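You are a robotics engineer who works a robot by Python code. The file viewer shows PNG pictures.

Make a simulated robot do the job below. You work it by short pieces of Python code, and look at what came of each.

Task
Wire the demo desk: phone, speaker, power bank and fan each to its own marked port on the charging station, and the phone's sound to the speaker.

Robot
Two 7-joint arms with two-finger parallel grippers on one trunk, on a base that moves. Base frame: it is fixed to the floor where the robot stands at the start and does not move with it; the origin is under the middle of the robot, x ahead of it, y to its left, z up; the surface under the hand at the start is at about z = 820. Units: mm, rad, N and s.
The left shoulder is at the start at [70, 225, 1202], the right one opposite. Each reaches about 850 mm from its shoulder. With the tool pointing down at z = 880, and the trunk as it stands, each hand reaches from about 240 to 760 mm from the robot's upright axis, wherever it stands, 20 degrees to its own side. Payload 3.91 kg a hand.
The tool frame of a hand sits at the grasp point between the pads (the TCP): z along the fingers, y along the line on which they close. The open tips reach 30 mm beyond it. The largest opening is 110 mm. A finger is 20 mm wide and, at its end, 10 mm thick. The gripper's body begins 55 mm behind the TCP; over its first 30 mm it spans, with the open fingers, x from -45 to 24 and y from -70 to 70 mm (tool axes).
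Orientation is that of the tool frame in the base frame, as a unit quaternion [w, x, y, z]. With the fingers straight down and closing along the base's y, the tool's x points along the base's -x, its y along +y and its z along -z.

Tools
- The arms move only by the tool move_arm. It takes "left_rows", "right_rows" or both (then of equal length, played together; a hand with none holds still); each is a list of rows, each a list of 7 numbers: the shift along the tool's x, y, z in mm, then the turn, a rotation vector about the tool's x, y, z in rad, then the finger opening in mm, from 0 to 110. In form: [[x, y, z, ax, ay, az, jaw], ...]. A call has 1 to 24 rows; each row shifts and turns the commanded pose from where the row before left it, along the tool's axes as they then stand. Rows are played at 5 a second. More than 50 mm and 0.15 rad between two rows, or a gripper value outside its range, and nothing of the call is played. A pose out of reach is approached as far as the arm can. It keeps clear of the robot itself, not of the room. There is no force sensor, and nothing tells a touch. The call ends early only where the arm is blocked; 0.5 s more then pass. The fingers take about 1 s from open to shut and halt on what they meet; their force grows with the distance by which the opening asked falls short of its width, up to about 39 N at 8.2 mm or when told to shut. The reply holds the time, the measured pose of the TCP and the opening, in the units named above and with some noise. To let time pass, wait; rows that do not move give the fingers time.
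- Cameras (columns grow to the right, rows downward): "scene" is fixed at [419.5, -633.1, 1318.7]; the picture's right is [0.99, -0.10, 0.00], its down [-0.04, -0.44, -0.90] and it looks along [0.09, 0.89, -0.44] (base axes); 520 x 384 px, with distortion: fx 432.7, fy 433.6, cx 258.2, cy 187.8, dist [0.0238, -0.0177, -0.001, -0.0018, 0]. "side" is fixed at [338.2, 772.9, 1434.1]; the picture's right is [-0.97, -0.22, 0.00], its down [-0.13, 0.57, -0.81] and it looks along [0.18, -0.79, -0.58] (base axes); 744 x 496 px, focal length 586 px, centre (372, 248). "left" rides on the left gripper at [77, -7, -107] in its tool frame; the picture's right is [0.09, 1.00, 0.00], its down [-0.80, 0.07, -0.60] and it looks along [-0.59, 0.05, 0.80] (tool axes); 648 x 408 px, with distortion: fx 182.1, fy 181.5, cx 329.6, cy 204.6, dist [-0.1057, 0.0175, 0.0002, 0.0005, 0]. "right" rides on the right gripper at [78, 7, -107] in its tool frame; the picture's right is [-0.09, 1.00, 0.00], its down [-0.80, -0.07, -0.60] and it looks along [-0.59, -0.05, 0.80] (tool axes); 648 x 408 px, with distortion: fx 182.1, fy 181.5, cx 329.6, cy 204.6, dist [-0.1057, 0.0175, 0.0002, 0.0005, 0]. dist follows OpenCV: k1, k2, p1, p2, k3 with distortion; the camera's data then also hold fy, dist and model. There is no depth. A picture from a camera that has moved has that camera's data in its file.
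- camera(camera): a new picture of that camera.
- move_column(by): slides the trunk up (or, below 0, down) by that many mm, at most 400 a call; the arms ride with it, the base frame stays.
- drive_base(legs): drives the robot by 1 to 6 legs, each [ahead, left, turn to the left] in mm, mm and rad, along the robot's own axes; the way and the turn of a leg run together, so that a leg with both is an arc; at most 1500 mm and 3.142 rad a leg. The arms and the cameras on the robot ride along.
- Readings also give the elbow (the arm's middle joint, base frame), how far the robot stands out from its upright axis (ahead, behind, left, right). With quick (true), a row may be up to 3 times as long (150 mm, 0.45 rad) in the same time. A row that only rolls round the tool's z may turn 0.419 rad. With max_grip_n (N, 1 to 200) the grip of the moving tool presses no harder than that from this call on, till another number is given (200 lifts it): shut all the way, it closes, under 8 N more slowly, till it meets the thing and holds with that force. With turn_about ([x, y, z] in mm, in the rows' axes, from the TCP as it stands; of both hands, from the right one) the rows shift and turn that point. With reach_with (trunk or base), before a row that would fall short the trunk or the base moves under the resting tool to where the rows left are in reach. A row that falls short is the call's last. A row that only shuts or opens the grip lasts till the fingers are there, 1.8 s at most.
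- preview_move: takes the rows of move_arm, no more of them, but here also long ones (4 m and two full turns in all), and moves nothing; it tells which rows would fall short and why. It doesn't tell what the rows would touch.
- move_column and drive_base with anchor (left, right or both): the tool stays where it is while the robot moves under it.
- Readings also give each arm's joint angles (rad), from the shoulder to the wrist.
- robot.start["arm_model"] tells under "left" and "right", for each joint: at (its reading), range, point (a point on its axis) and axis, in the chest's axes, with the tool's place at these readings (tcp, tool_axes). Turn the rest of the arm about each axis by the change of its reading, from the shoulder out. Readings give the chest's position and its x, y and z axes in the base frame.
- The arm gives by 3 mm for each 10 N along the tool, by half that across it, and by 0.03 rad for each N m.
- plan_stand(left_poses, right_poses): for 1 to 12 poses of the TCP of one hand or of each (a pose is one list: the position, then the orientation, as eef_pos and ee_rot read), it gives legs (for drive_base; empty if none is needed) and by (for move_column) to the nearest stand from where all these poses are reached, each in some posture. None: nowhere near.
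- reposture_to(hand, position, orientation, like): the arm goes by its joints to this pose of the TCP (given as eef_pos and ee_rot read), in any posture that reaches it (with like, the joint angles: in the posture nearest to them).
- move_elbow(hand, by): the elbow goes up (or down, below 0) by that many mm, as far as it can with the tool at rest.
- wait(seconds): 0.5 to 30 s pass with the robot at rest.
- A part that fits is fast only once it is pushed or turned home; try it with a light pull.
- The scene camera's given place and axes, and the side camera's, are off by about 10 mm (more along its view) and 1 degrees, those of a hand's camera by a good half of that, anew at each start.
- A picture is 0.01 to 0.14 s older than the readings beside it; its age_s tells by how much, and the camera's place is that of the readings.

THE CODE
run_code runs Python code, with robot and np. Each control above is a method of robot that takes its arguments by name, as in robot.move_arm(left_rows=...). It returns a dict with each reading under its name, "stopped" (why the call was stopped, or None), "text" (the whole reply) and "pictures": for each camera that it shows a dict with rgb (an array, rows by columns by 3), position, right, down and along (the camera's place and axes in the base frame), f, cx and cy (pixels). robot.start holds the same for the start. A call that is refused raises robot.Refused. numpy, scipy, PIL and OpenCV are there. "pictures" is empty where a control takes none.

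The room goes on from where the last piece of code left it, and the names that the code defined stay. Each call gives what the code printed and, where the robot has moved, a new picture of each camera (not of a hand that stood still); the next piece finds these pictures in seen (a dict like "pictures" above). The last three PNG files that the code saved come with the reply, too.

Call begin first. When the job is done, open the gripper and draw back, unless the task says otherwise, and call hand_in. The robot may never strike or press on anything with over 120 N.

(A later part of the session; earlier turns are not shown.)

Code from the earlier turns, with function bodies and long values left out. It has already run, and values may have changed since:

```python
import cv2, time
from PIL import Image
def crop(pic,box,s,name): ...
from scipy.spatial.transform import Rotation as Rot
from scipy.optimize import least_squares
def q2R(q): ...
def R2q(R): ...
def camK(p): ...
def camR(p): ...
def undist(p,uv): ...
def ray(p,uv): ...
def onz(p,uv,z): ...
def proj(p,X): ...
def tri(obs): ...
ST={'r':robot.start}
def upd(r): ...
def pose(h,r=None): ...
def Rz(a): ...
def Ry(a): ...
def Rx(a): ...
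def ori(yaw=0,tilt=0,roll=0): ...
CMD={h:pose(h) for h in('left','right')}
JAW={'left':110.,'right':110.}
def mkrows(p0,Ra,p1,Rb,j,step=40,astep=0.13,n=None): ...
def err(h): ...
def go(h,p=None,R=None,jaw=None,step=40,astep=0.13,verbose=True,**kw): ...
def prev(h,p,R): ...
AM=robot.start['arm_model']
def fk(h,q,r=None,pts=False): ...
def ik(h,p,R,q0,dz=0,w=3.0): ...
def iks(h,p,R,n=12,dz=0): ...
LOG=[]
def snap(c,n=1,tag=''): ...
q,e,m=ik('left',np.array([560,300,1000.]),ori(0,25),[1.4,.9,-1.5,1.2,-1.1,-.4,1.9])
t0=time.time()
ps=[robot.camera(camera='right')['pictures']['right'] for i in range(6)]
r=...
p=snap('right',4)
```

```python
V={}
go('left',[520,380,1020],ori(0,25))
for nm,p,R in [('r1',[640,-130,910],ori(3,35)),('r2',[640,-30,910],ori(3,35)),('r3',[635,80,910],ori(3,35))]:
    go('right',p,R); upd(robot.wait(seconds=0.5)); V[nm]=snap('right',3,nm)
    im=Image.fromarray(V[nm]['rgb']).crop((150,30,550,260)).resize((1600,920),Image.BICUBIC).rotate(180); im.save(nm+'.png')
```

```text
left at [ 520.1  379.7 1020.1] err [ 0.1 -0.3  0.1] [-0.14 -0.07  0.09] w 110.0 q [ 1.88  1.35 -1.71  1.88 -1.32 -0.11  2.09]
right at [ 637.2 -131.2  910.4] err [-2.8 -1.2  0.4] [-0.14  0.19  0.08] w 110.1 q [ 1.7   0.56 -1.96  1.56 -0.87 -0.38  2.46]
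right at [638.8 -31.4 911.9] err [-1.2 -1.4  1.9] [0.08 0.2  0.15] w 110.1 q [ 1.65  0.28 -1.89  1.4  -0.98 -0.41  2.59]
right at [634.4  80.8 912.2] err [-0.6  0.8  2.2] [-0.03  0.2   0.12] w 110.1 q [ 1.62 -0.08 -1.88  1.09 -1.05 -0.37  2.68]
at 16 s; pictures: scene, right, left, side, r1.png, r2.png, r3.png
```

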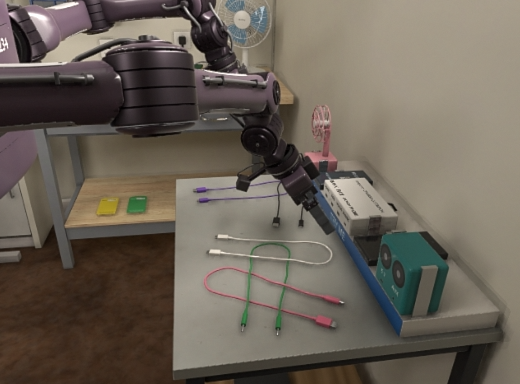

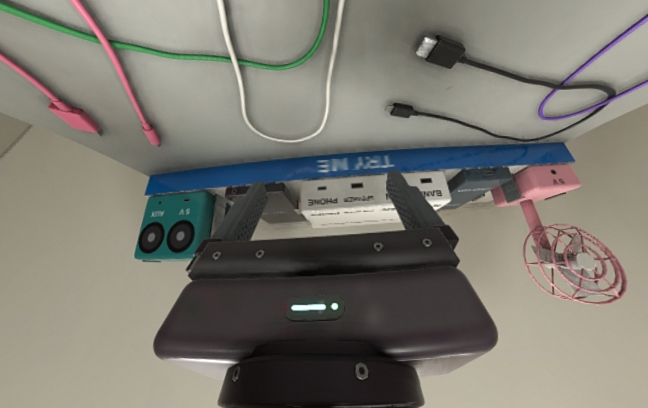

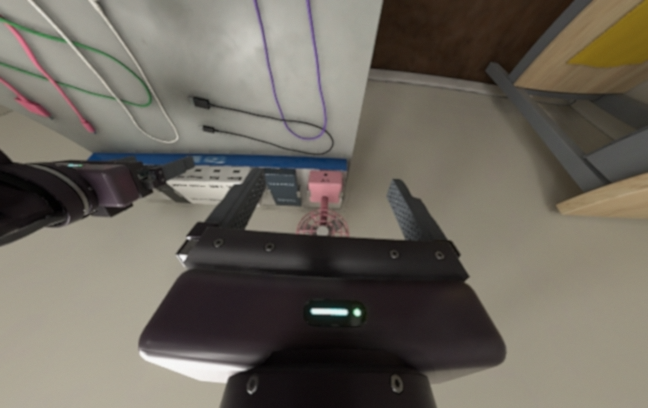

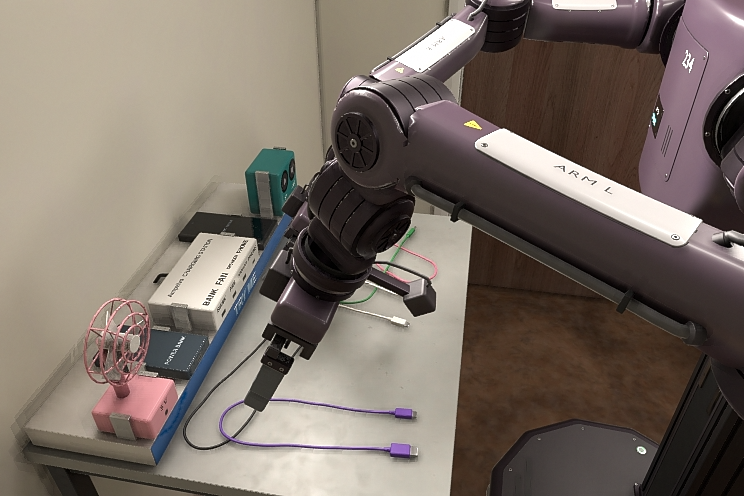

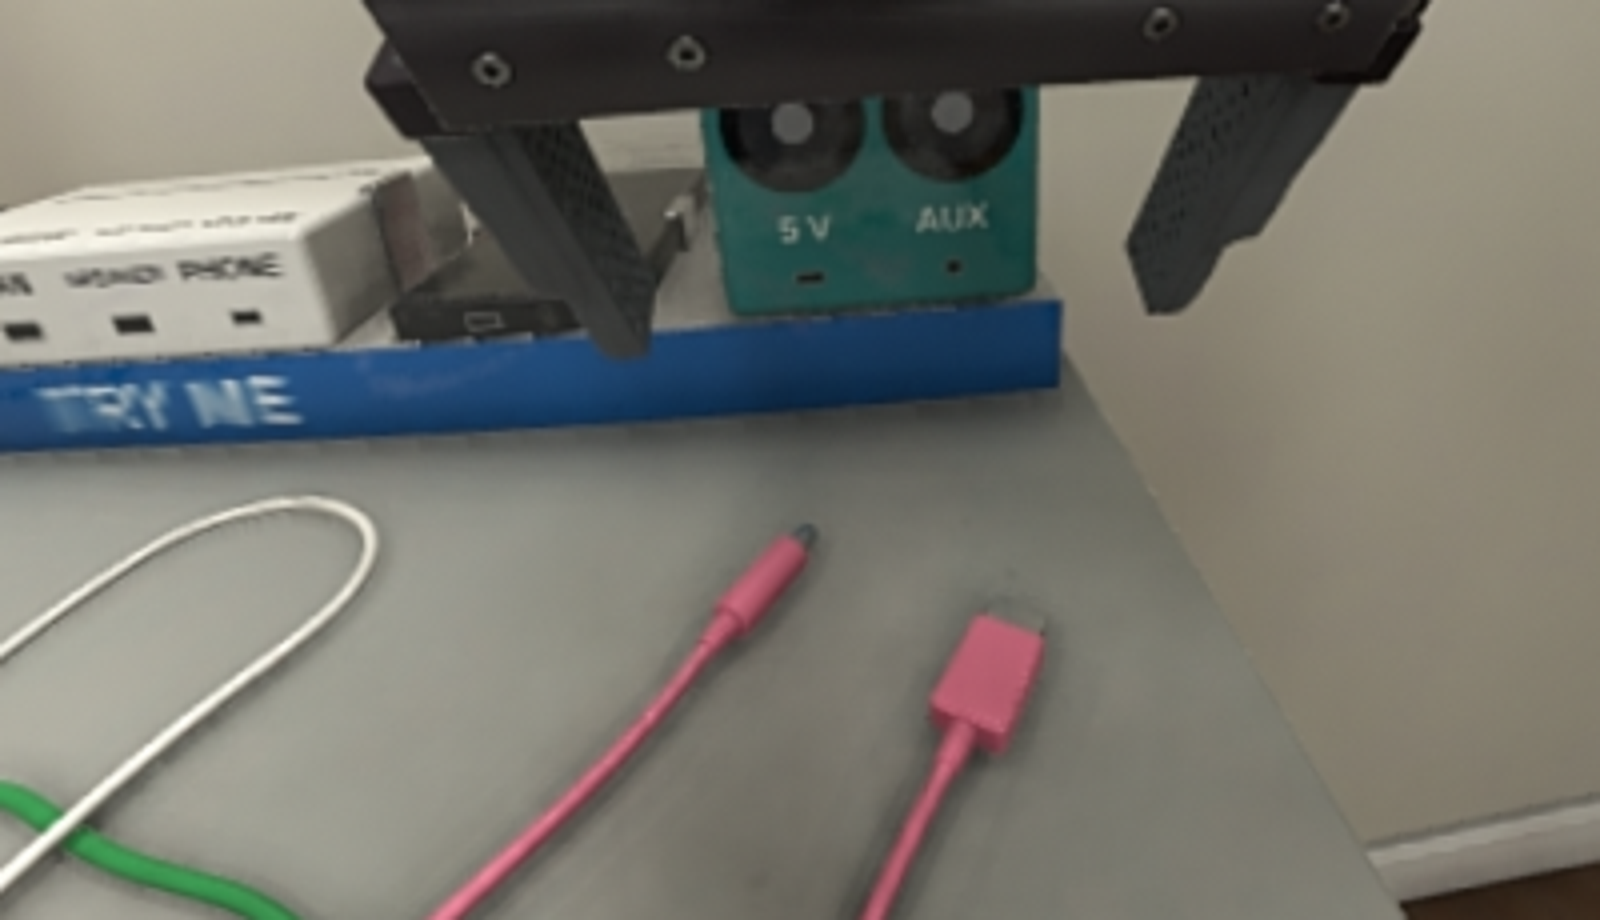

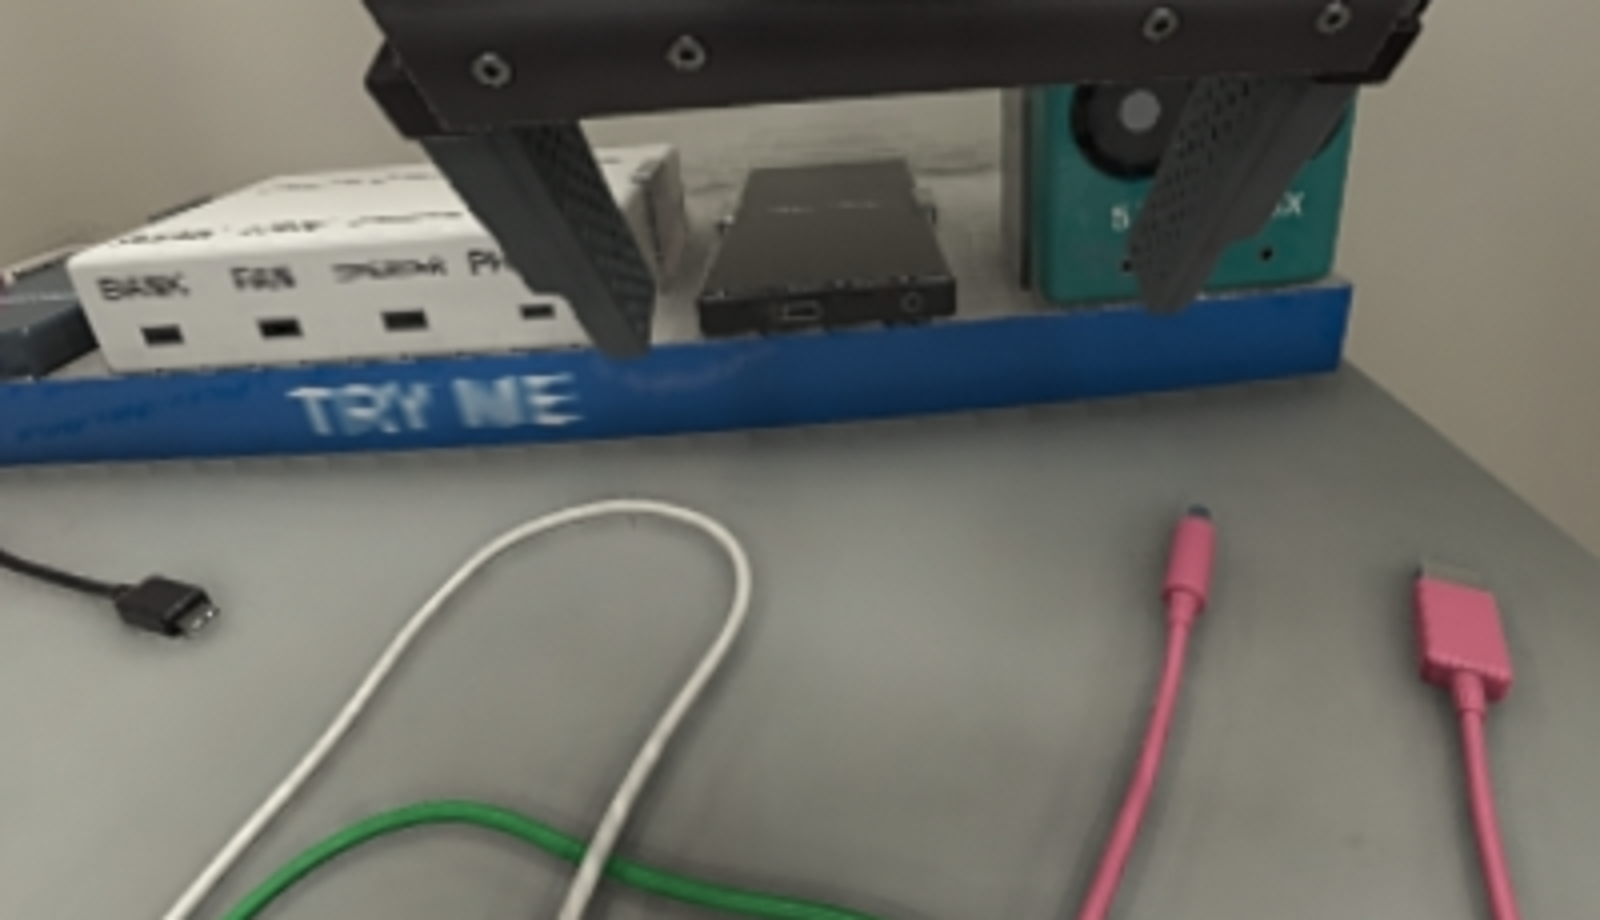

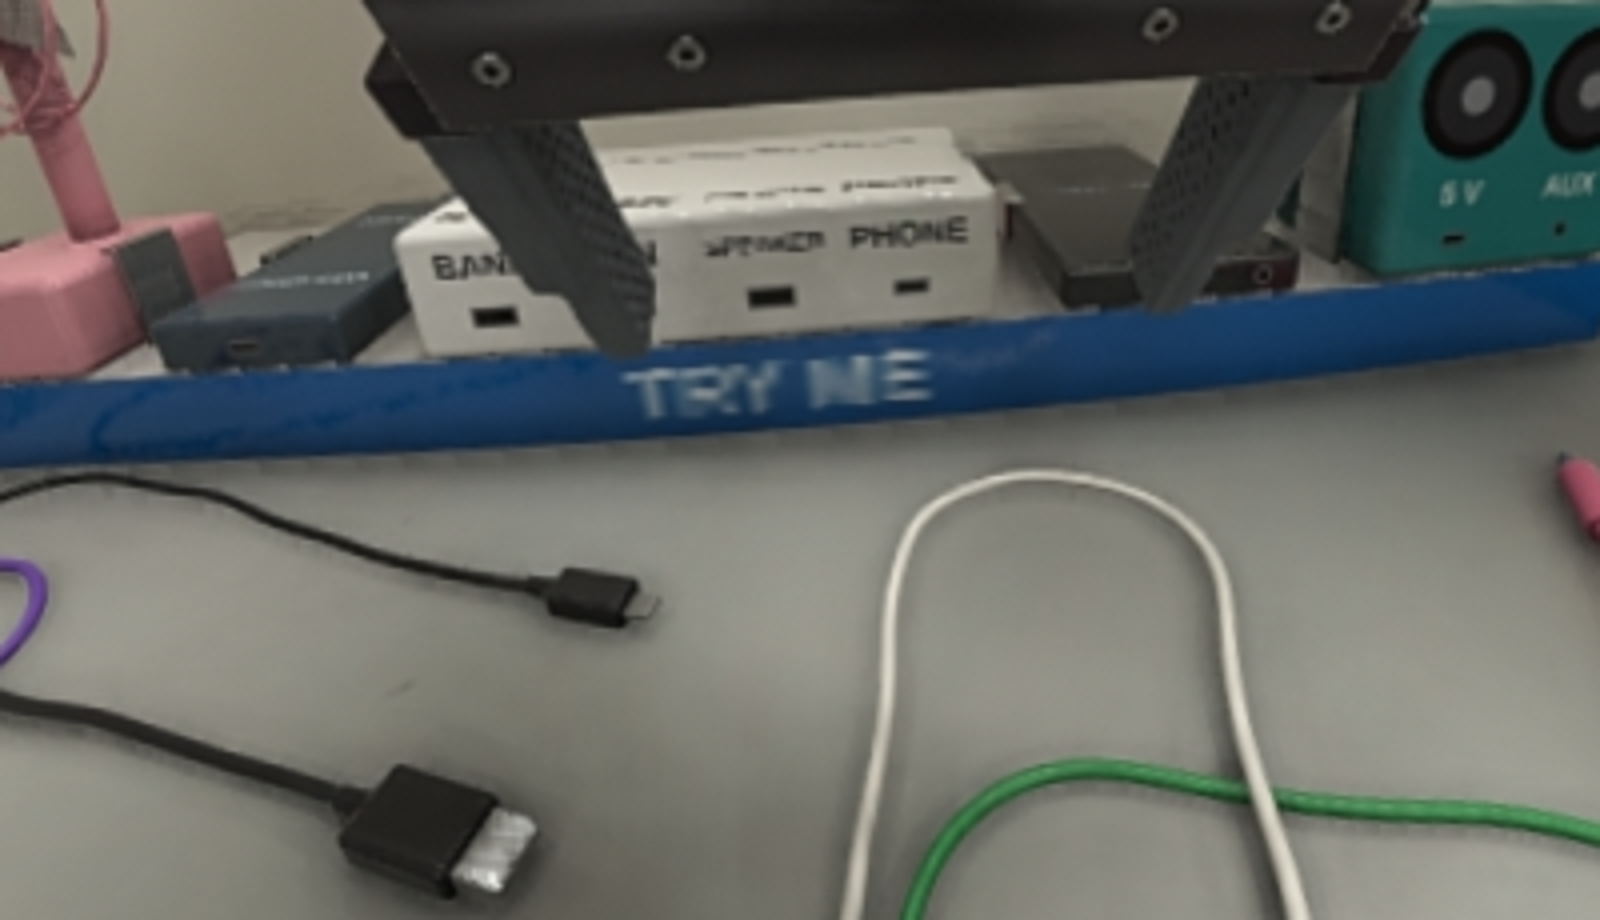

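```python
for k in('r1','r2','r3'): print(V[k]['poses']['right'][0]-V[k]['cmd']['right'][0])
go('left',[470,430,1060],ori(0,20))
L=[('r4',[620,150,930],ori(10,30)),('r5',[600,100,940],ori(35,25)),('r6',[620,40,930],ori(-30,25)),('r7',[620,0,930],ori(0,0)),('r8',[620,0,940],ori(0,55)),('r9',[600,-20,930],ori(0,25,25)),('r10',[600,-20,930],ori(0,25,-20)),
('r11',[600,-100,930],ori(25,15)),('r12',[620,-140,920],ori(-25,20)),('r13',[560,-60,900],ori(-60,15)),('r14',[480,0,900],ori(0,30)),('r15',[630,-100,890],ori(3,10))]
for nm,p,R in L:
    t=prev('right',p,R)
    if t!='every row is in reach': print(nm,t); continue
    go('right',p,R); upd(robot.wait(seconds=1.0)); V[nm]=snap('right',2,nm); print('   ',err('right'))
def sheet(keys,name,cols=3,s=0.8):
    ims=[cv2.resize(V[k]['rgb'],None,fx=s,fy=s,interpolation=cv2.INTER_AREA) for k in keys]
    for im,k in zip(ims,keys): cv2.putText(im,k,(5,20),0,0.7,(255,255,0),2)
    while len(ims)%cols: ims.append(ims[0]*0)
    Image.fromarray(np.vstack([np.hstack(ims[i:i+cols]) for i in range(0,len(ims),cols)])).save(name)
sheet([l[0] for l in L if l[0] in V],'a.png')
```

```text
[-1.5 -0.1 -0.2]
[-0.2 -0.7  1.4]
[-1.9  2.   2.7]
left at [ 470.1  430.4 1061.6] err [0.1 0.4 1.6] [-0.09 -0.17 -0.13] w 110.0 q [ 2.48  1.45 -2.19  1.88 -1.48  0.04  1.98]
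right at [621.3 151.6 930.2] err [1.3 1.6 0.2] [ 0.25 -0.    0.16] w 110.1 q [ 1.59 -0.28 -1.81  0.84 -1.09 -0.25  2.51]
    (array([0.1, 2. , 1.5]), array([ 0.15, -0.12,  0.13]))
right at [600.5 101.9 940.6] err [0.5 1.9 0.6] [-0.05 -0.2  -0.1 ] w 110.1 q [ 1.64  0.02 -1.8   1.17 -1.01 -0.09  2.13]
    (array([0.8, 2.4, 0.1]), array([ 0.02, -0.06, -0.06]))
right at [620.6  39.8 930. ] err [ 0.6 -0.2  0. ] [ 0.18  0.19 -0.02] w 110.1 q [ 1.53 -0.21 -1.67  0.73 -1.44 -0.39  3.04]
    (array([ 0.5, -0.2, -0.1]), array([ 0.18,  0.19, -0.02]))
right at [621.4   0.4 929.5] err [ 1.4  0.4 -0.5] [0.   0.23 0.23] w 110.1 q [ 1.59 -0.34 -2.06  0.25 -1.45  0.48  2.18]
    (array([ 1.6,  0.7, -1. ]), array([-0.11,  0.11,  0.23]))
right at [618.2   0.5 940.1] err [-1.8  0.5  0.1] [-0.2   0.49 -0.11] w 110.1 q [ 1.51  0.29 -1.81  1.57 -0.92 -0.96  2.64]
    (array([-1.8,  0.3,  0.2]), array([-0.2 ,  0.38, -0.11]))
right at [599.  -19.9 930.5] err [-1.   0.1  0.5] [ 0.05 -0.1   0.09] w 110.1 q [ 1.45  0.55 -1.61  1.57 -0.87 -0.25  2.57]
    (array([-1.2,  0.2,  0.3]), array([-0.08, -0.12,  0.18]))
right at [599.6 -20.1 930. ] err [-0.4 -0.1  0. ] [0.03 0.06 0.16] w 110.1 q [ 1.7  -0.06 -1.93  1.14 -1.43 -0.27  2.71]
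    (array([-0.4, -0.9,  0.5]), array([0.14, 0.06, 0.19]))
right at [599.9 -99.9 930.8] err [-0.1  0.1  0.8] [ 0.16 -0.15 -0.28] w 110.1 q [ 1.74  0.45 -1.93  1.42 -1.08  0.05  2.14]
    (array([-0.1,  0.2,  0.8]), array([ 0.13, -0.04, -0.28]))
right at [ 620.3 -140.7  919.4] err [ 0.3 -0.7 -0.6] [0.06 0.06 0.15] w 110.1 q [ 1.68  0.38 -1.87  1.31 -1.27 -0.18  2.94]
    (array([-0.3, -1.1, -0.5]), array([-0.14,  0.1 , -0.  ]))
r13 right hand would fall short: row 2, 3, 4, 5, 6, 7, 8 (row 2: joint 5, 7 at its end (1 is at the shoulder); short by 3.0 mm and 0.017 rad; another posture of the arm reaches the last pose; with reach_with the robot looks for a place from which the rows are in reach)
right at [480.1  -2.2 898.5] err [ 0.1 -2.2 -1.5] [-0.15  0.34  0.55] w 110.1 q [ 1.35  0.29 -1.59  1.78 -1.47 -0.74  3.01]
    (array([ 0.1, -2.7, -1.6]), array([-0.12,  0.34,  0.44]))
right at [631.2 -99.9 889.5] err [ 1.2  0.1 -0.5] [-0.03  0.02 -0.01] w 110.1 q [ 1.53  0.27 -1.7   1.02 -1.3  -0.08  2.27]
    (array([ 1.3,  0.4, -0.2]), array([-0.03,  0.02, -0.01]))
at 49 s; pictures: scene, right, left, side, a.png
```

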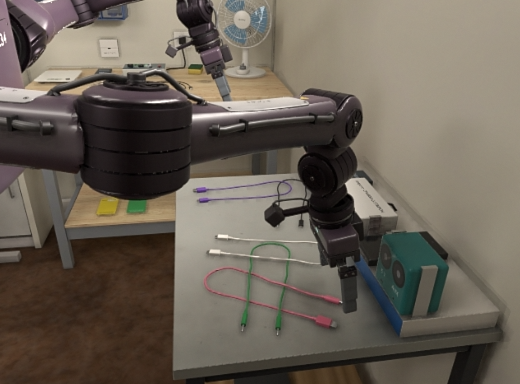

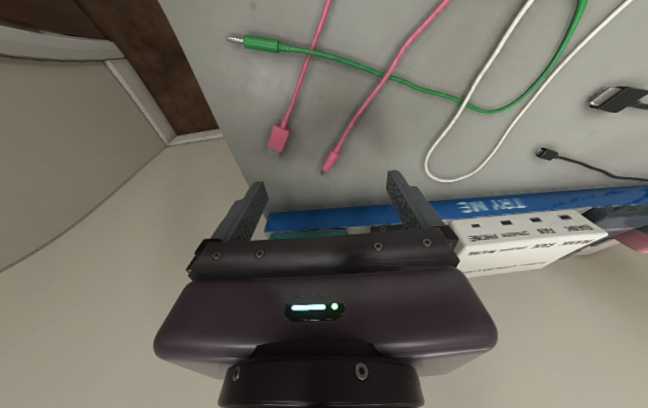

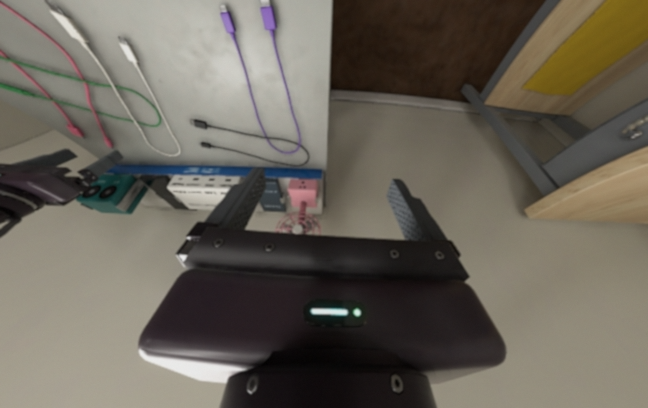

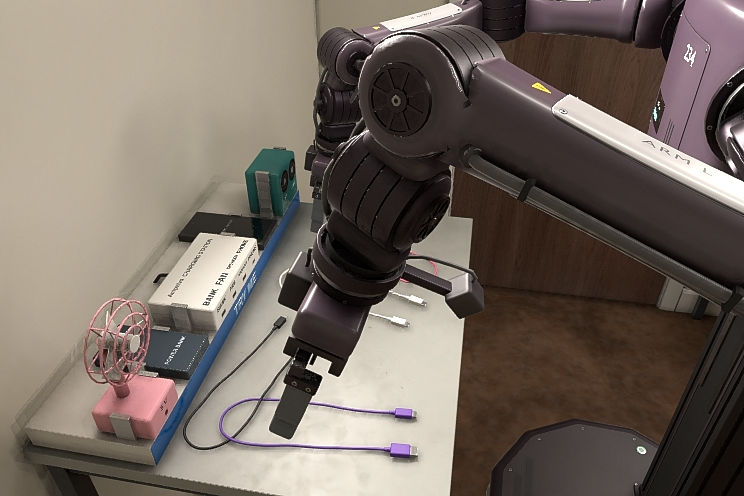

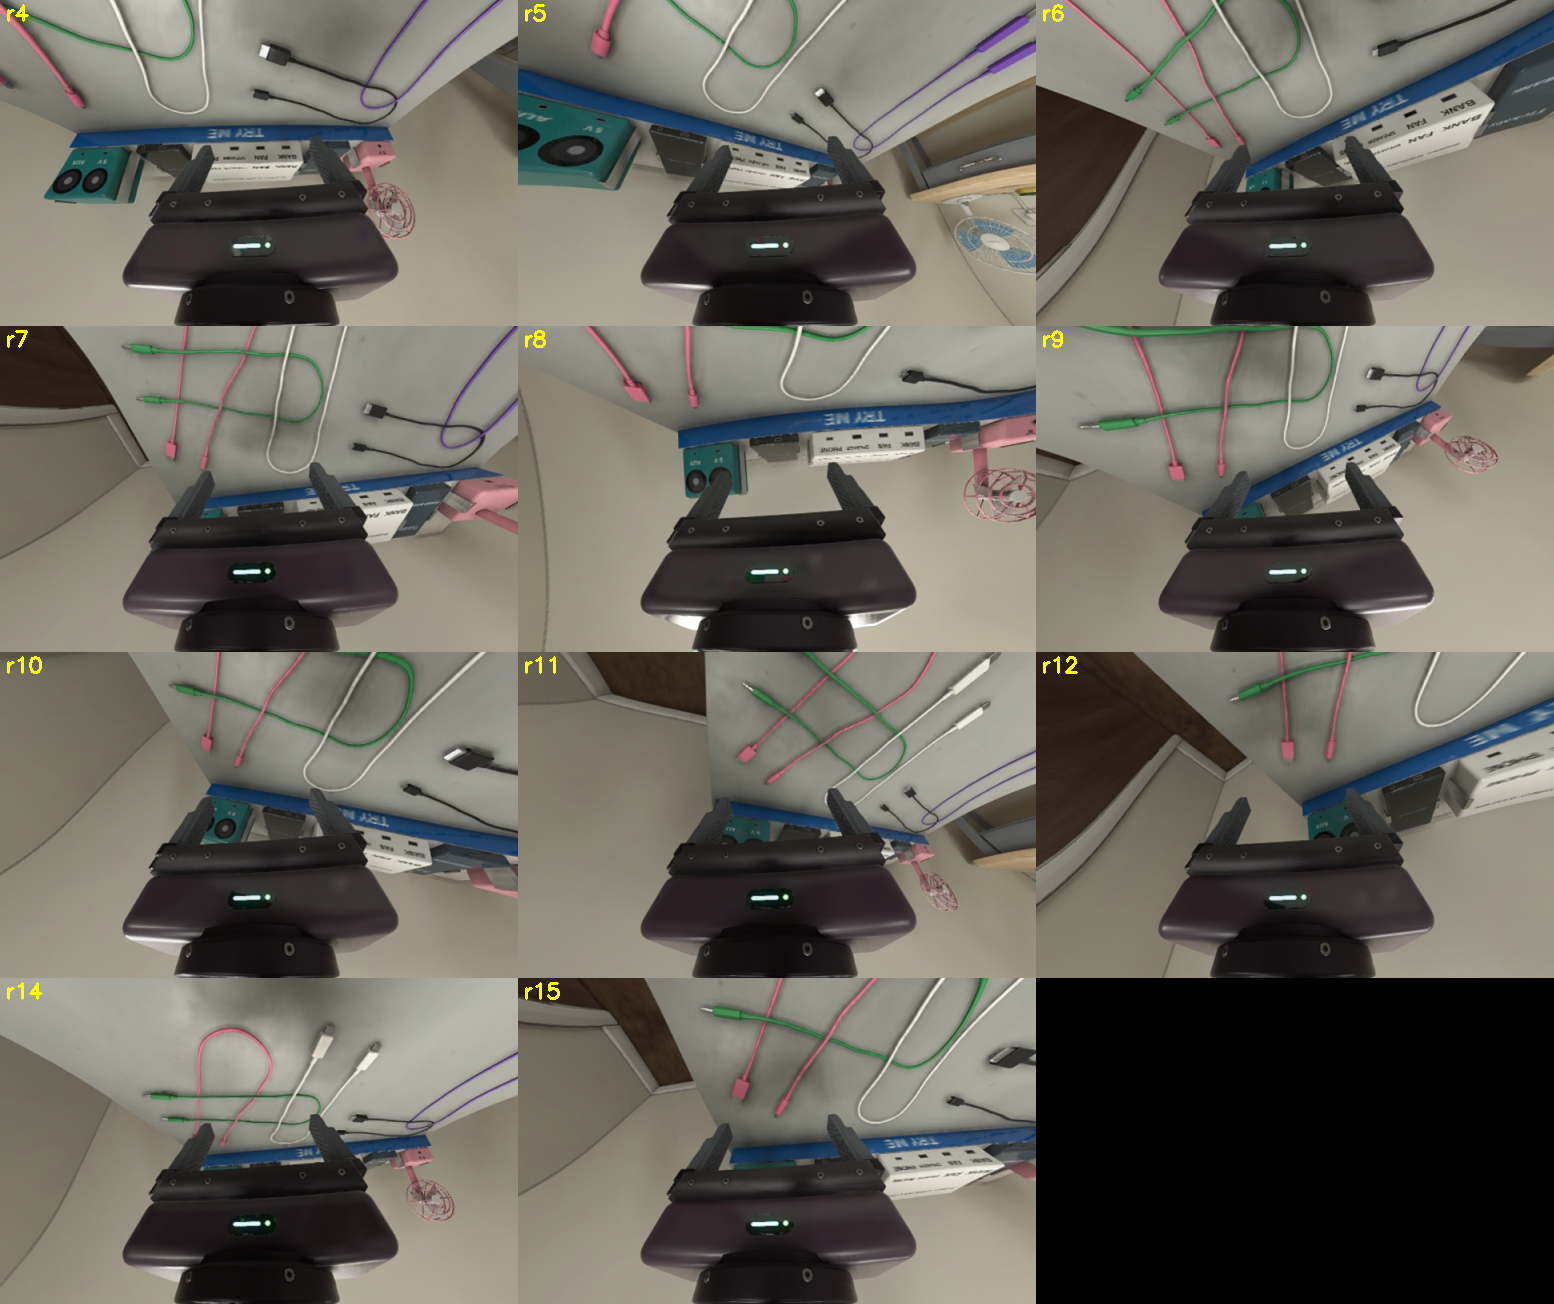

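```python
go('right',[600,-130,960],ori(3,25)); go('right',[540,-220,1000],ori(10,25))
L=[('l1',[600,370,940],ori(3,30)),('l2',[615,380,905],ori(3,35)),('l3',[620,280,905],ori(3,35)),('l4',[630,180,910],ori(3,35)),('l5',[630,80,920],ori(-5,35)),('l6',[620,150,930],ori(-30,25)),('l7',[600,200,930],ori(30,25)),('l8',[620,200,930],ori(0,0)),('l9',[610,200,940],ori(0,55)),('l10',[600,220,930],ori(0,25,20)),('l11',[600,200,930],ori(0,25,-25)),
('l12',[590,330,920],ori(-35,15)),('l13',[570,250,900],ori(-70,15)),('l14',[500,300,900],ori(0,25)),('l15',[600,300,890],ori(3,10))]
for nm,p,R in L:
    t=prev('left',p,R)
    if t!='every row is in reach': print(nm,t); continue
    go('left',p,R); upd(robot.wait(seconds=1.0)); V[nm]=snap('left',2,nm)
sheet([l[0] for l in L if l[0] in V],'a.png')
```

```text
right at [ 599.7 -130.1  959.7] err [-0.3 -0.1 -0.3] [-0.06  0.15 -0.08] w 110.1 q [ 1.59  0.6  -1.61  1.58 -1.27 -0.33  2.46]
right at [ 538.5 -220.6  998.4] err [-1.5 -0.6 -1.6] [-0.21  0.06 -0.06] w 110.1 q [ 1.64  0.99 -1.55  1.91 -1.3  -0.24  2.29]
left at [600.8 371.4 942.2] err [0.8 1.4 2.2] [ 0.2   0.1  -0.22] w 110.0 q [ 1.91  1.1  -2.14  1.64 -0.85 -0.15  2.13]
left at [616.6 381.2 905.7] err [1.6 1.2 0.7] [-0.11  0.3  -0.39] w 110.0 q [ 1.81  1.1  -2.15  1.6  -0.67 -0.21  2.07]
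left at [621.3 281.4 906.4] err [1.3 1.4 1.4] [-0.14  0.3  -0.28] w 110.0 q [ 1.78  0.91 -2.1   1.68 -0.76 -0.33  2.31]
left at [629.2 181.9 912.4] err [-0.8  1.9  2.4] [-0.11  0.3  -0.39] w 110.0 q [ 1.76  0.65 -2.04  1.62 -0.87 -0.38  2.54]
left at [629.   80.1 922.7] err [-1.   0.1  2.7] [-0.22  0.17 -0.  ] w 110.0 q [ 1.75  0.44 -1.98  1.56 -0.92 -0.36  2.57]
left at [620.6 151.9 931.3] err [0.6 1.9 1.3] [-0.32 -0.05 -0.24] w 110.0 q [ 1.83  0.65 -2.05  1.54 -0.84  0.05  1.98]
left at [599.8 200.4 929.6] err [-0.2  0.4 -0.4] [-0.12 -0.03  0.01] w 110.0 q [ 1.66  0.58 -1.78  1.51 -1.36 -0.35  3.02]
left at [619.4 200.1 929.4] err [-0.6  0.1 -0.6] [0.23 0.23 0.11] w 110.0 q [ 1.77  0.36 -2.05  1.01 -1.32  0.37  2.23]
left at [609.4 201.5 939.6] err [-0.6  1.5 -0.4] [0.3  0.23 0.16] w 110.0 q [ 1.78  0.89 -2.15  1.93 -0.46 -0.78  2.27]
left at [599.1 219.6 930.5] err [-0.9 -0.4  0.5] [-0.02 -0.08 -0.19] w 110.0 q [ 1.78  0.54 -2.    1.58 -1.29 -0.37  2.52]
left at [600.2 201.  930.5] err [0.2 1.  0.5] [ 0.04  0.12 -0.12] w 110.0 q [ 1.61  0.98 -1.81  1.67 -0.75  0.02  2.37]
left at [591.6 332.5 920.5] err [1.6 2.5 0.5] [-0.2   0.35 -0.16] w 110.0 q [ 1.8   0.92 -2.03  1.4  -1.05  0.21  1.48]
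left at [570.  251.2 901.9] err [0.  1.2 1.9] [ 0.12  0.16 -0.22] w 110.0 q [ 1.81  0.8  -2.08  1.45 -1.03  0.34  1.05]
left at [498.8 301.7 900.3] err [-1.2  1.7  0.3] [-0.25 -0.18  0.06] w 110.0 q [ 1.7   1.23 -1.94  2.   -0.99 -0.35  2.26]
left at [600.9 301.4 892.1] err [0.9 1.4 2.1] [-0.13  0.13 -0.25] w 110.0 q [ 1.7   0.76 -1.95  1.33 -1.17  0.06  2.21]
at 91 s; pictures: scene, right, left, side, a.png
```

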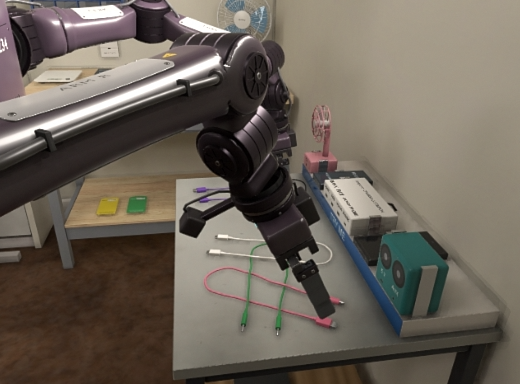

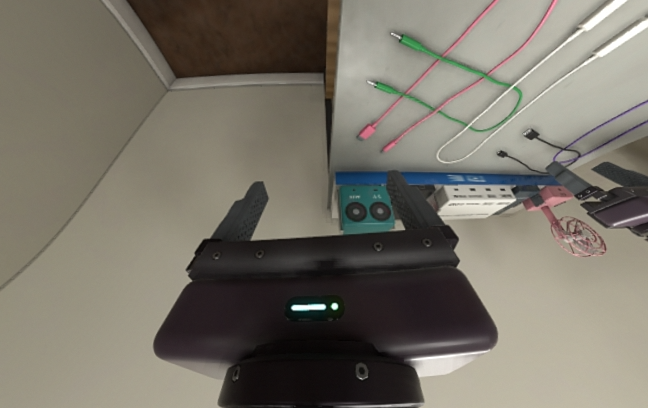

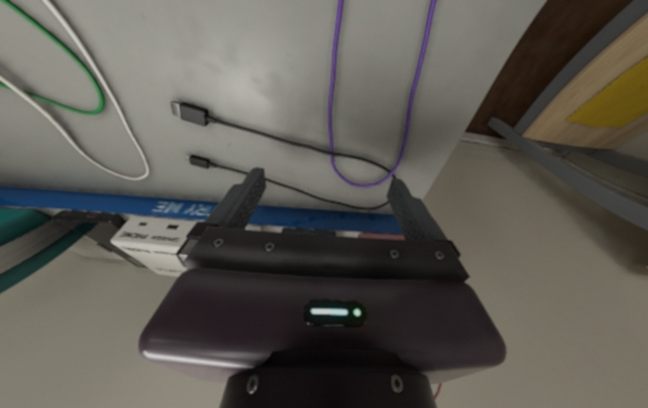

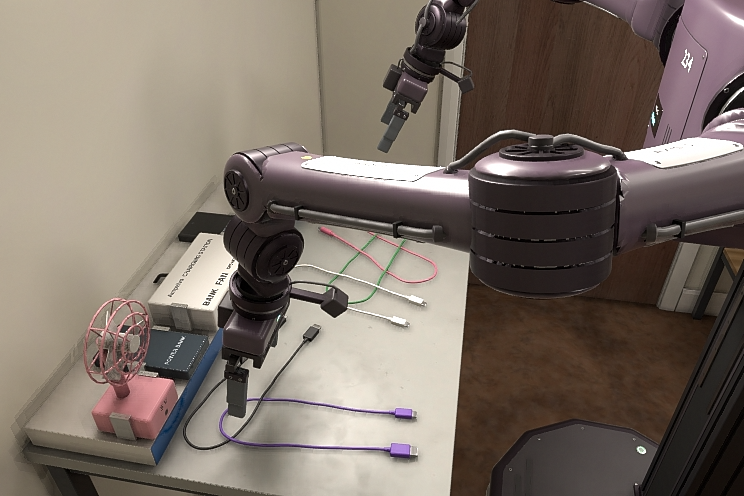

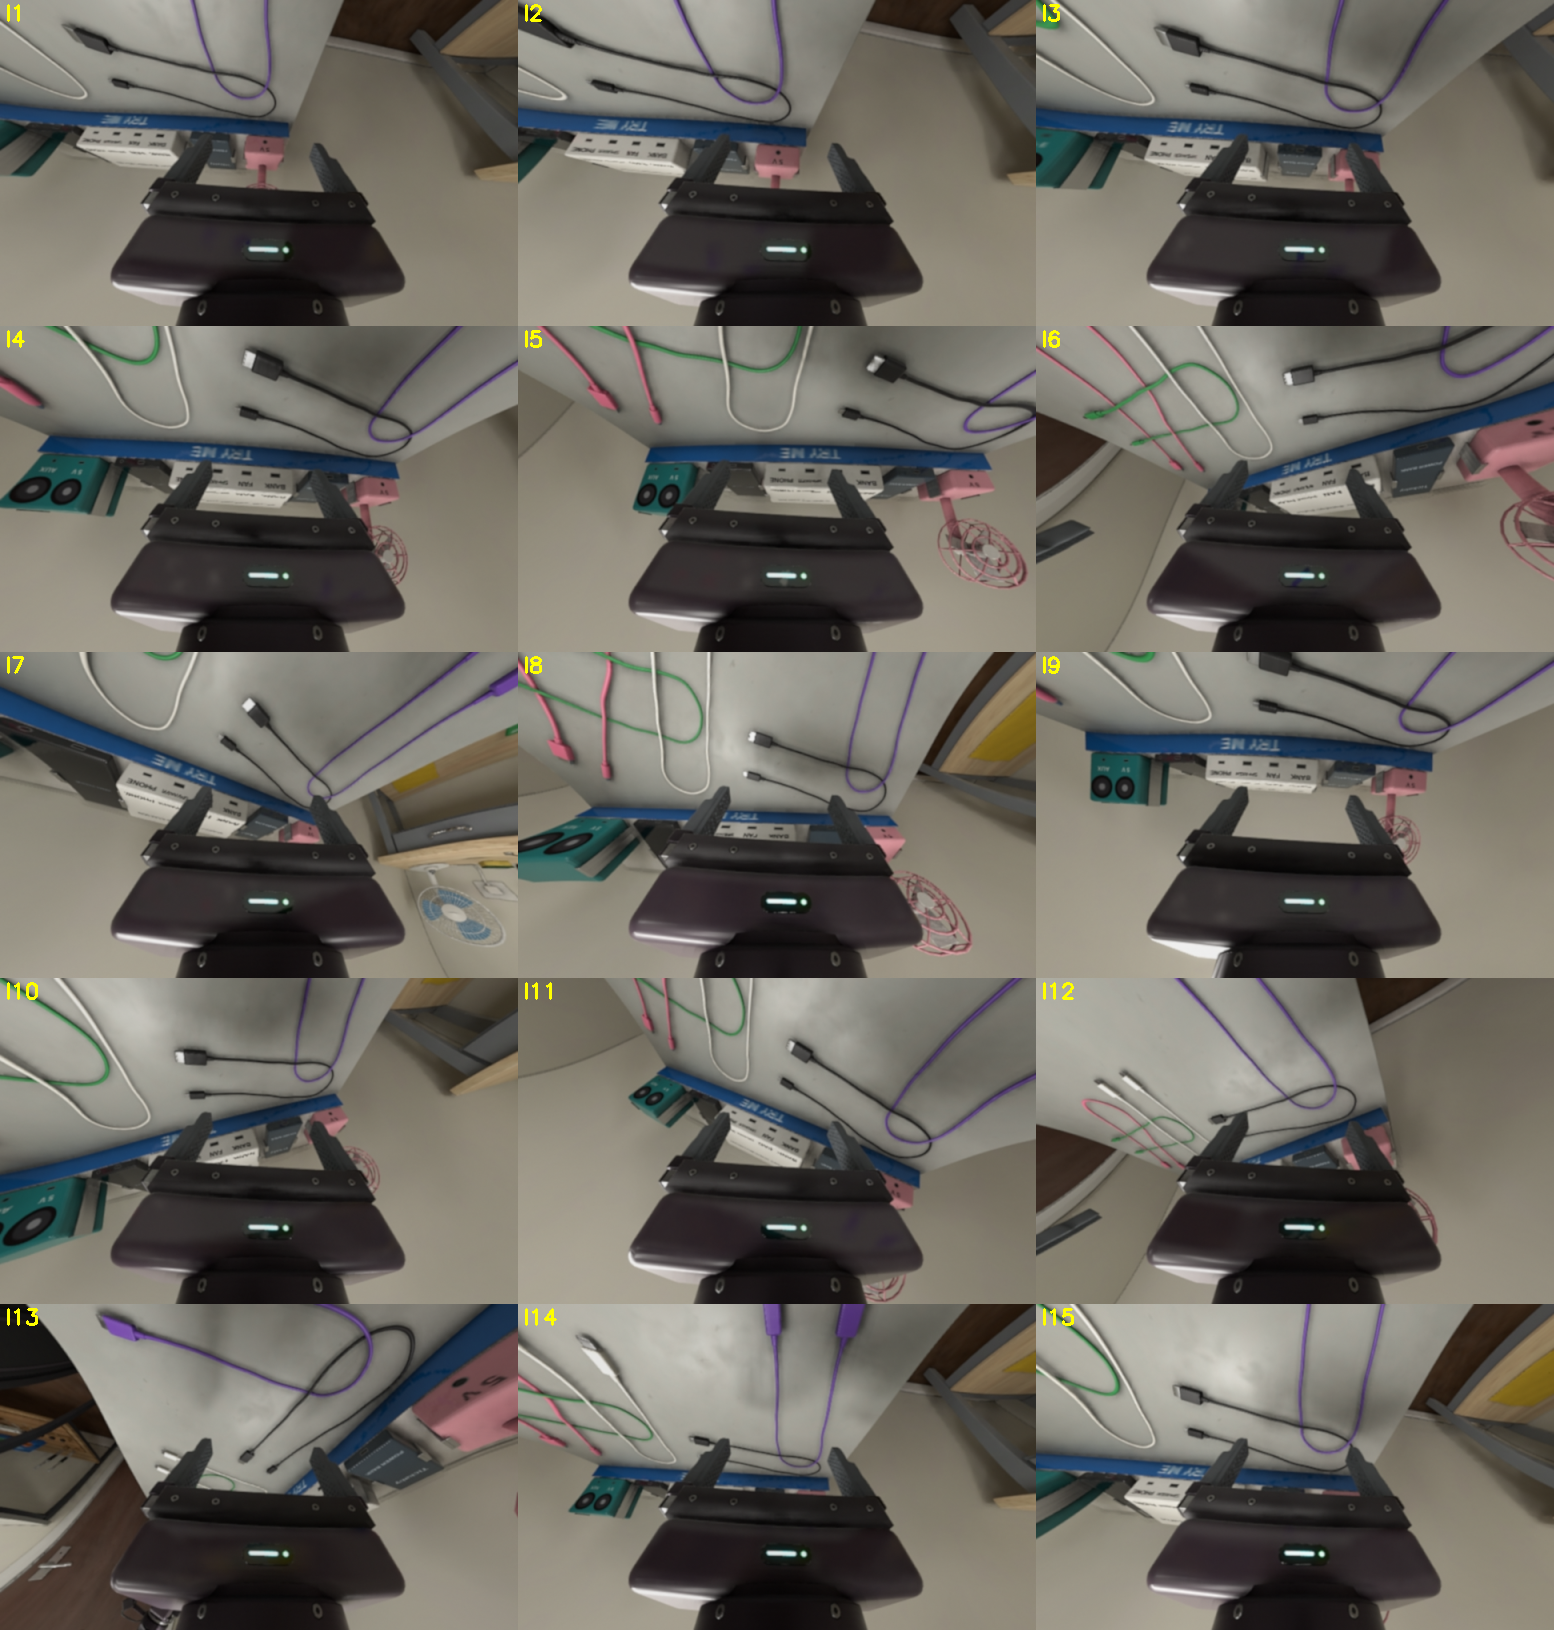

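```python
def c2p(X,Y): return (150+(1600-X)/4-.5,30+(920-Y)/4-.5)
pk={'r1':dict(stP=(246,317),stS=(133,323),stF=(22,330),sp5=(810,277),spA=(954,266),cL=(793,123),cR=(952,113),phC=(483,320)),
'r2':dict(stB=(162,335),stF=(280,327),stS=(405,320),stP=(538,312),phC=(799,311),phJ=(910,301),spA=(1266,254),cL=(1138,111)),
'r3':dict(stB=(495,317),stS=(772,296),stP=(911,286),sp5=(1453,239),spA=(1560,229),cL=(1477,96),phJ=(1263,274),bank=(244,347),cR=(1591,91))}
LM={}
for n in ['stB','stF','stS','stP','sp5','spA','cL','cR','phC','phJ']:
    obs=[(V[k],c2p(*pk[k][n])) for k in pk if n in pk[k]]
    X,res=tri(obs); LM[n]=X; print(n,X,res)
X,res=tri([(V['r3'],(555,171)),(V['r4'],(474,186))]);print(X,res); LM['fan']=X
def plane_img(p,O,U,W,nu,nv,s,interp=cv2.INTER_CUBIC):
    # O centre, U image right, W image down, s mm/px
    a=(np.arange(nu)-(nu-1)/2)*s;b=(np.arange(nv)-(nv-1)/2)*s
    X=np.array(O)+a[None,:,None]*np.array(U)+b[:,None,None]*np.array(W)
    uv=proj(p,X.reshape(-1,3)).reshape(nv,nu,2).astype(np.float32)
    return cv2.remap(p['rgb'],uv[...,0],uv[...,1],interp)
YAW=3.6
def axes(yaw): a=np.radians(yaw); return np.array([np.cos(a),np.sin(a),0]),np.array([-np.sin(a),np.cos(a),0]),np.array([0,0,1.])
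EX,EY,EZ=axes(YAW)
O=(LM['stS']+LM['stP'])/2
ims=[]
for k in V:
    im=plane_img(V[k],O+[0,0,15],-EY,-EZ,1500,180,0.44); im=im[30:150].copy(); cv2.putText(im,k,(5,20),0,0.7,(255,255,0),2); ims.append(im)
Image.fromarray(np.vstack(ims[:14])).save('a.png');Image.fromarray(np.vstack(ims[14:])).save('b.png')
```

```text
stB [701.59 197.26 865.81] [array([-0. ,  0.1]), array([-0. , -0.1])]
stF [707.02 158.71 865.06] [array([ 0. , -0.2]), array([-0. ,  0.2])]
stS [707.14 114.31 866.17] [array([ 0.4, -0.2]), array([-0.6,  0.4]), array([ 0.2, -0.1])]
stP [709.31  72.71 866.12] [array([ 0.3, -0.1]), array([-0.4,  0.3]), array([ 0.1, -0.2])]
sp5 [ 718.3  -109.23  867.7 ] [array([-0., -0.]), array([0., 0.])]
spA [ 720.83 -153.03  867.75] [array([ 0.4, -0.1]), array([-0.8,  0.1]), array([ 0.5, -0. ])]
cL [ 719.06 -107.54  915.38] [array([ 0.5, -0. ]), array([-1. ,  0.1]), array([ 0.6, -0.1])]
cR [ 721.43 -153.81  915.52] [array([0. , 0.1]), array([ 0. , -0.1])]
phC [716.29  -4.51 859.05] [array([ 0., -0.]), array([0., 0.])]
phJ [711.75 -38.32 862.57] [array([-0. , -0.1]), array([0. , 0.1])]
[701.42 388.08 861.74] [array([-1.1,  2.2]), array([ 0.7, -1.9])]
at 91 s; pictures: a.png, b.png
```

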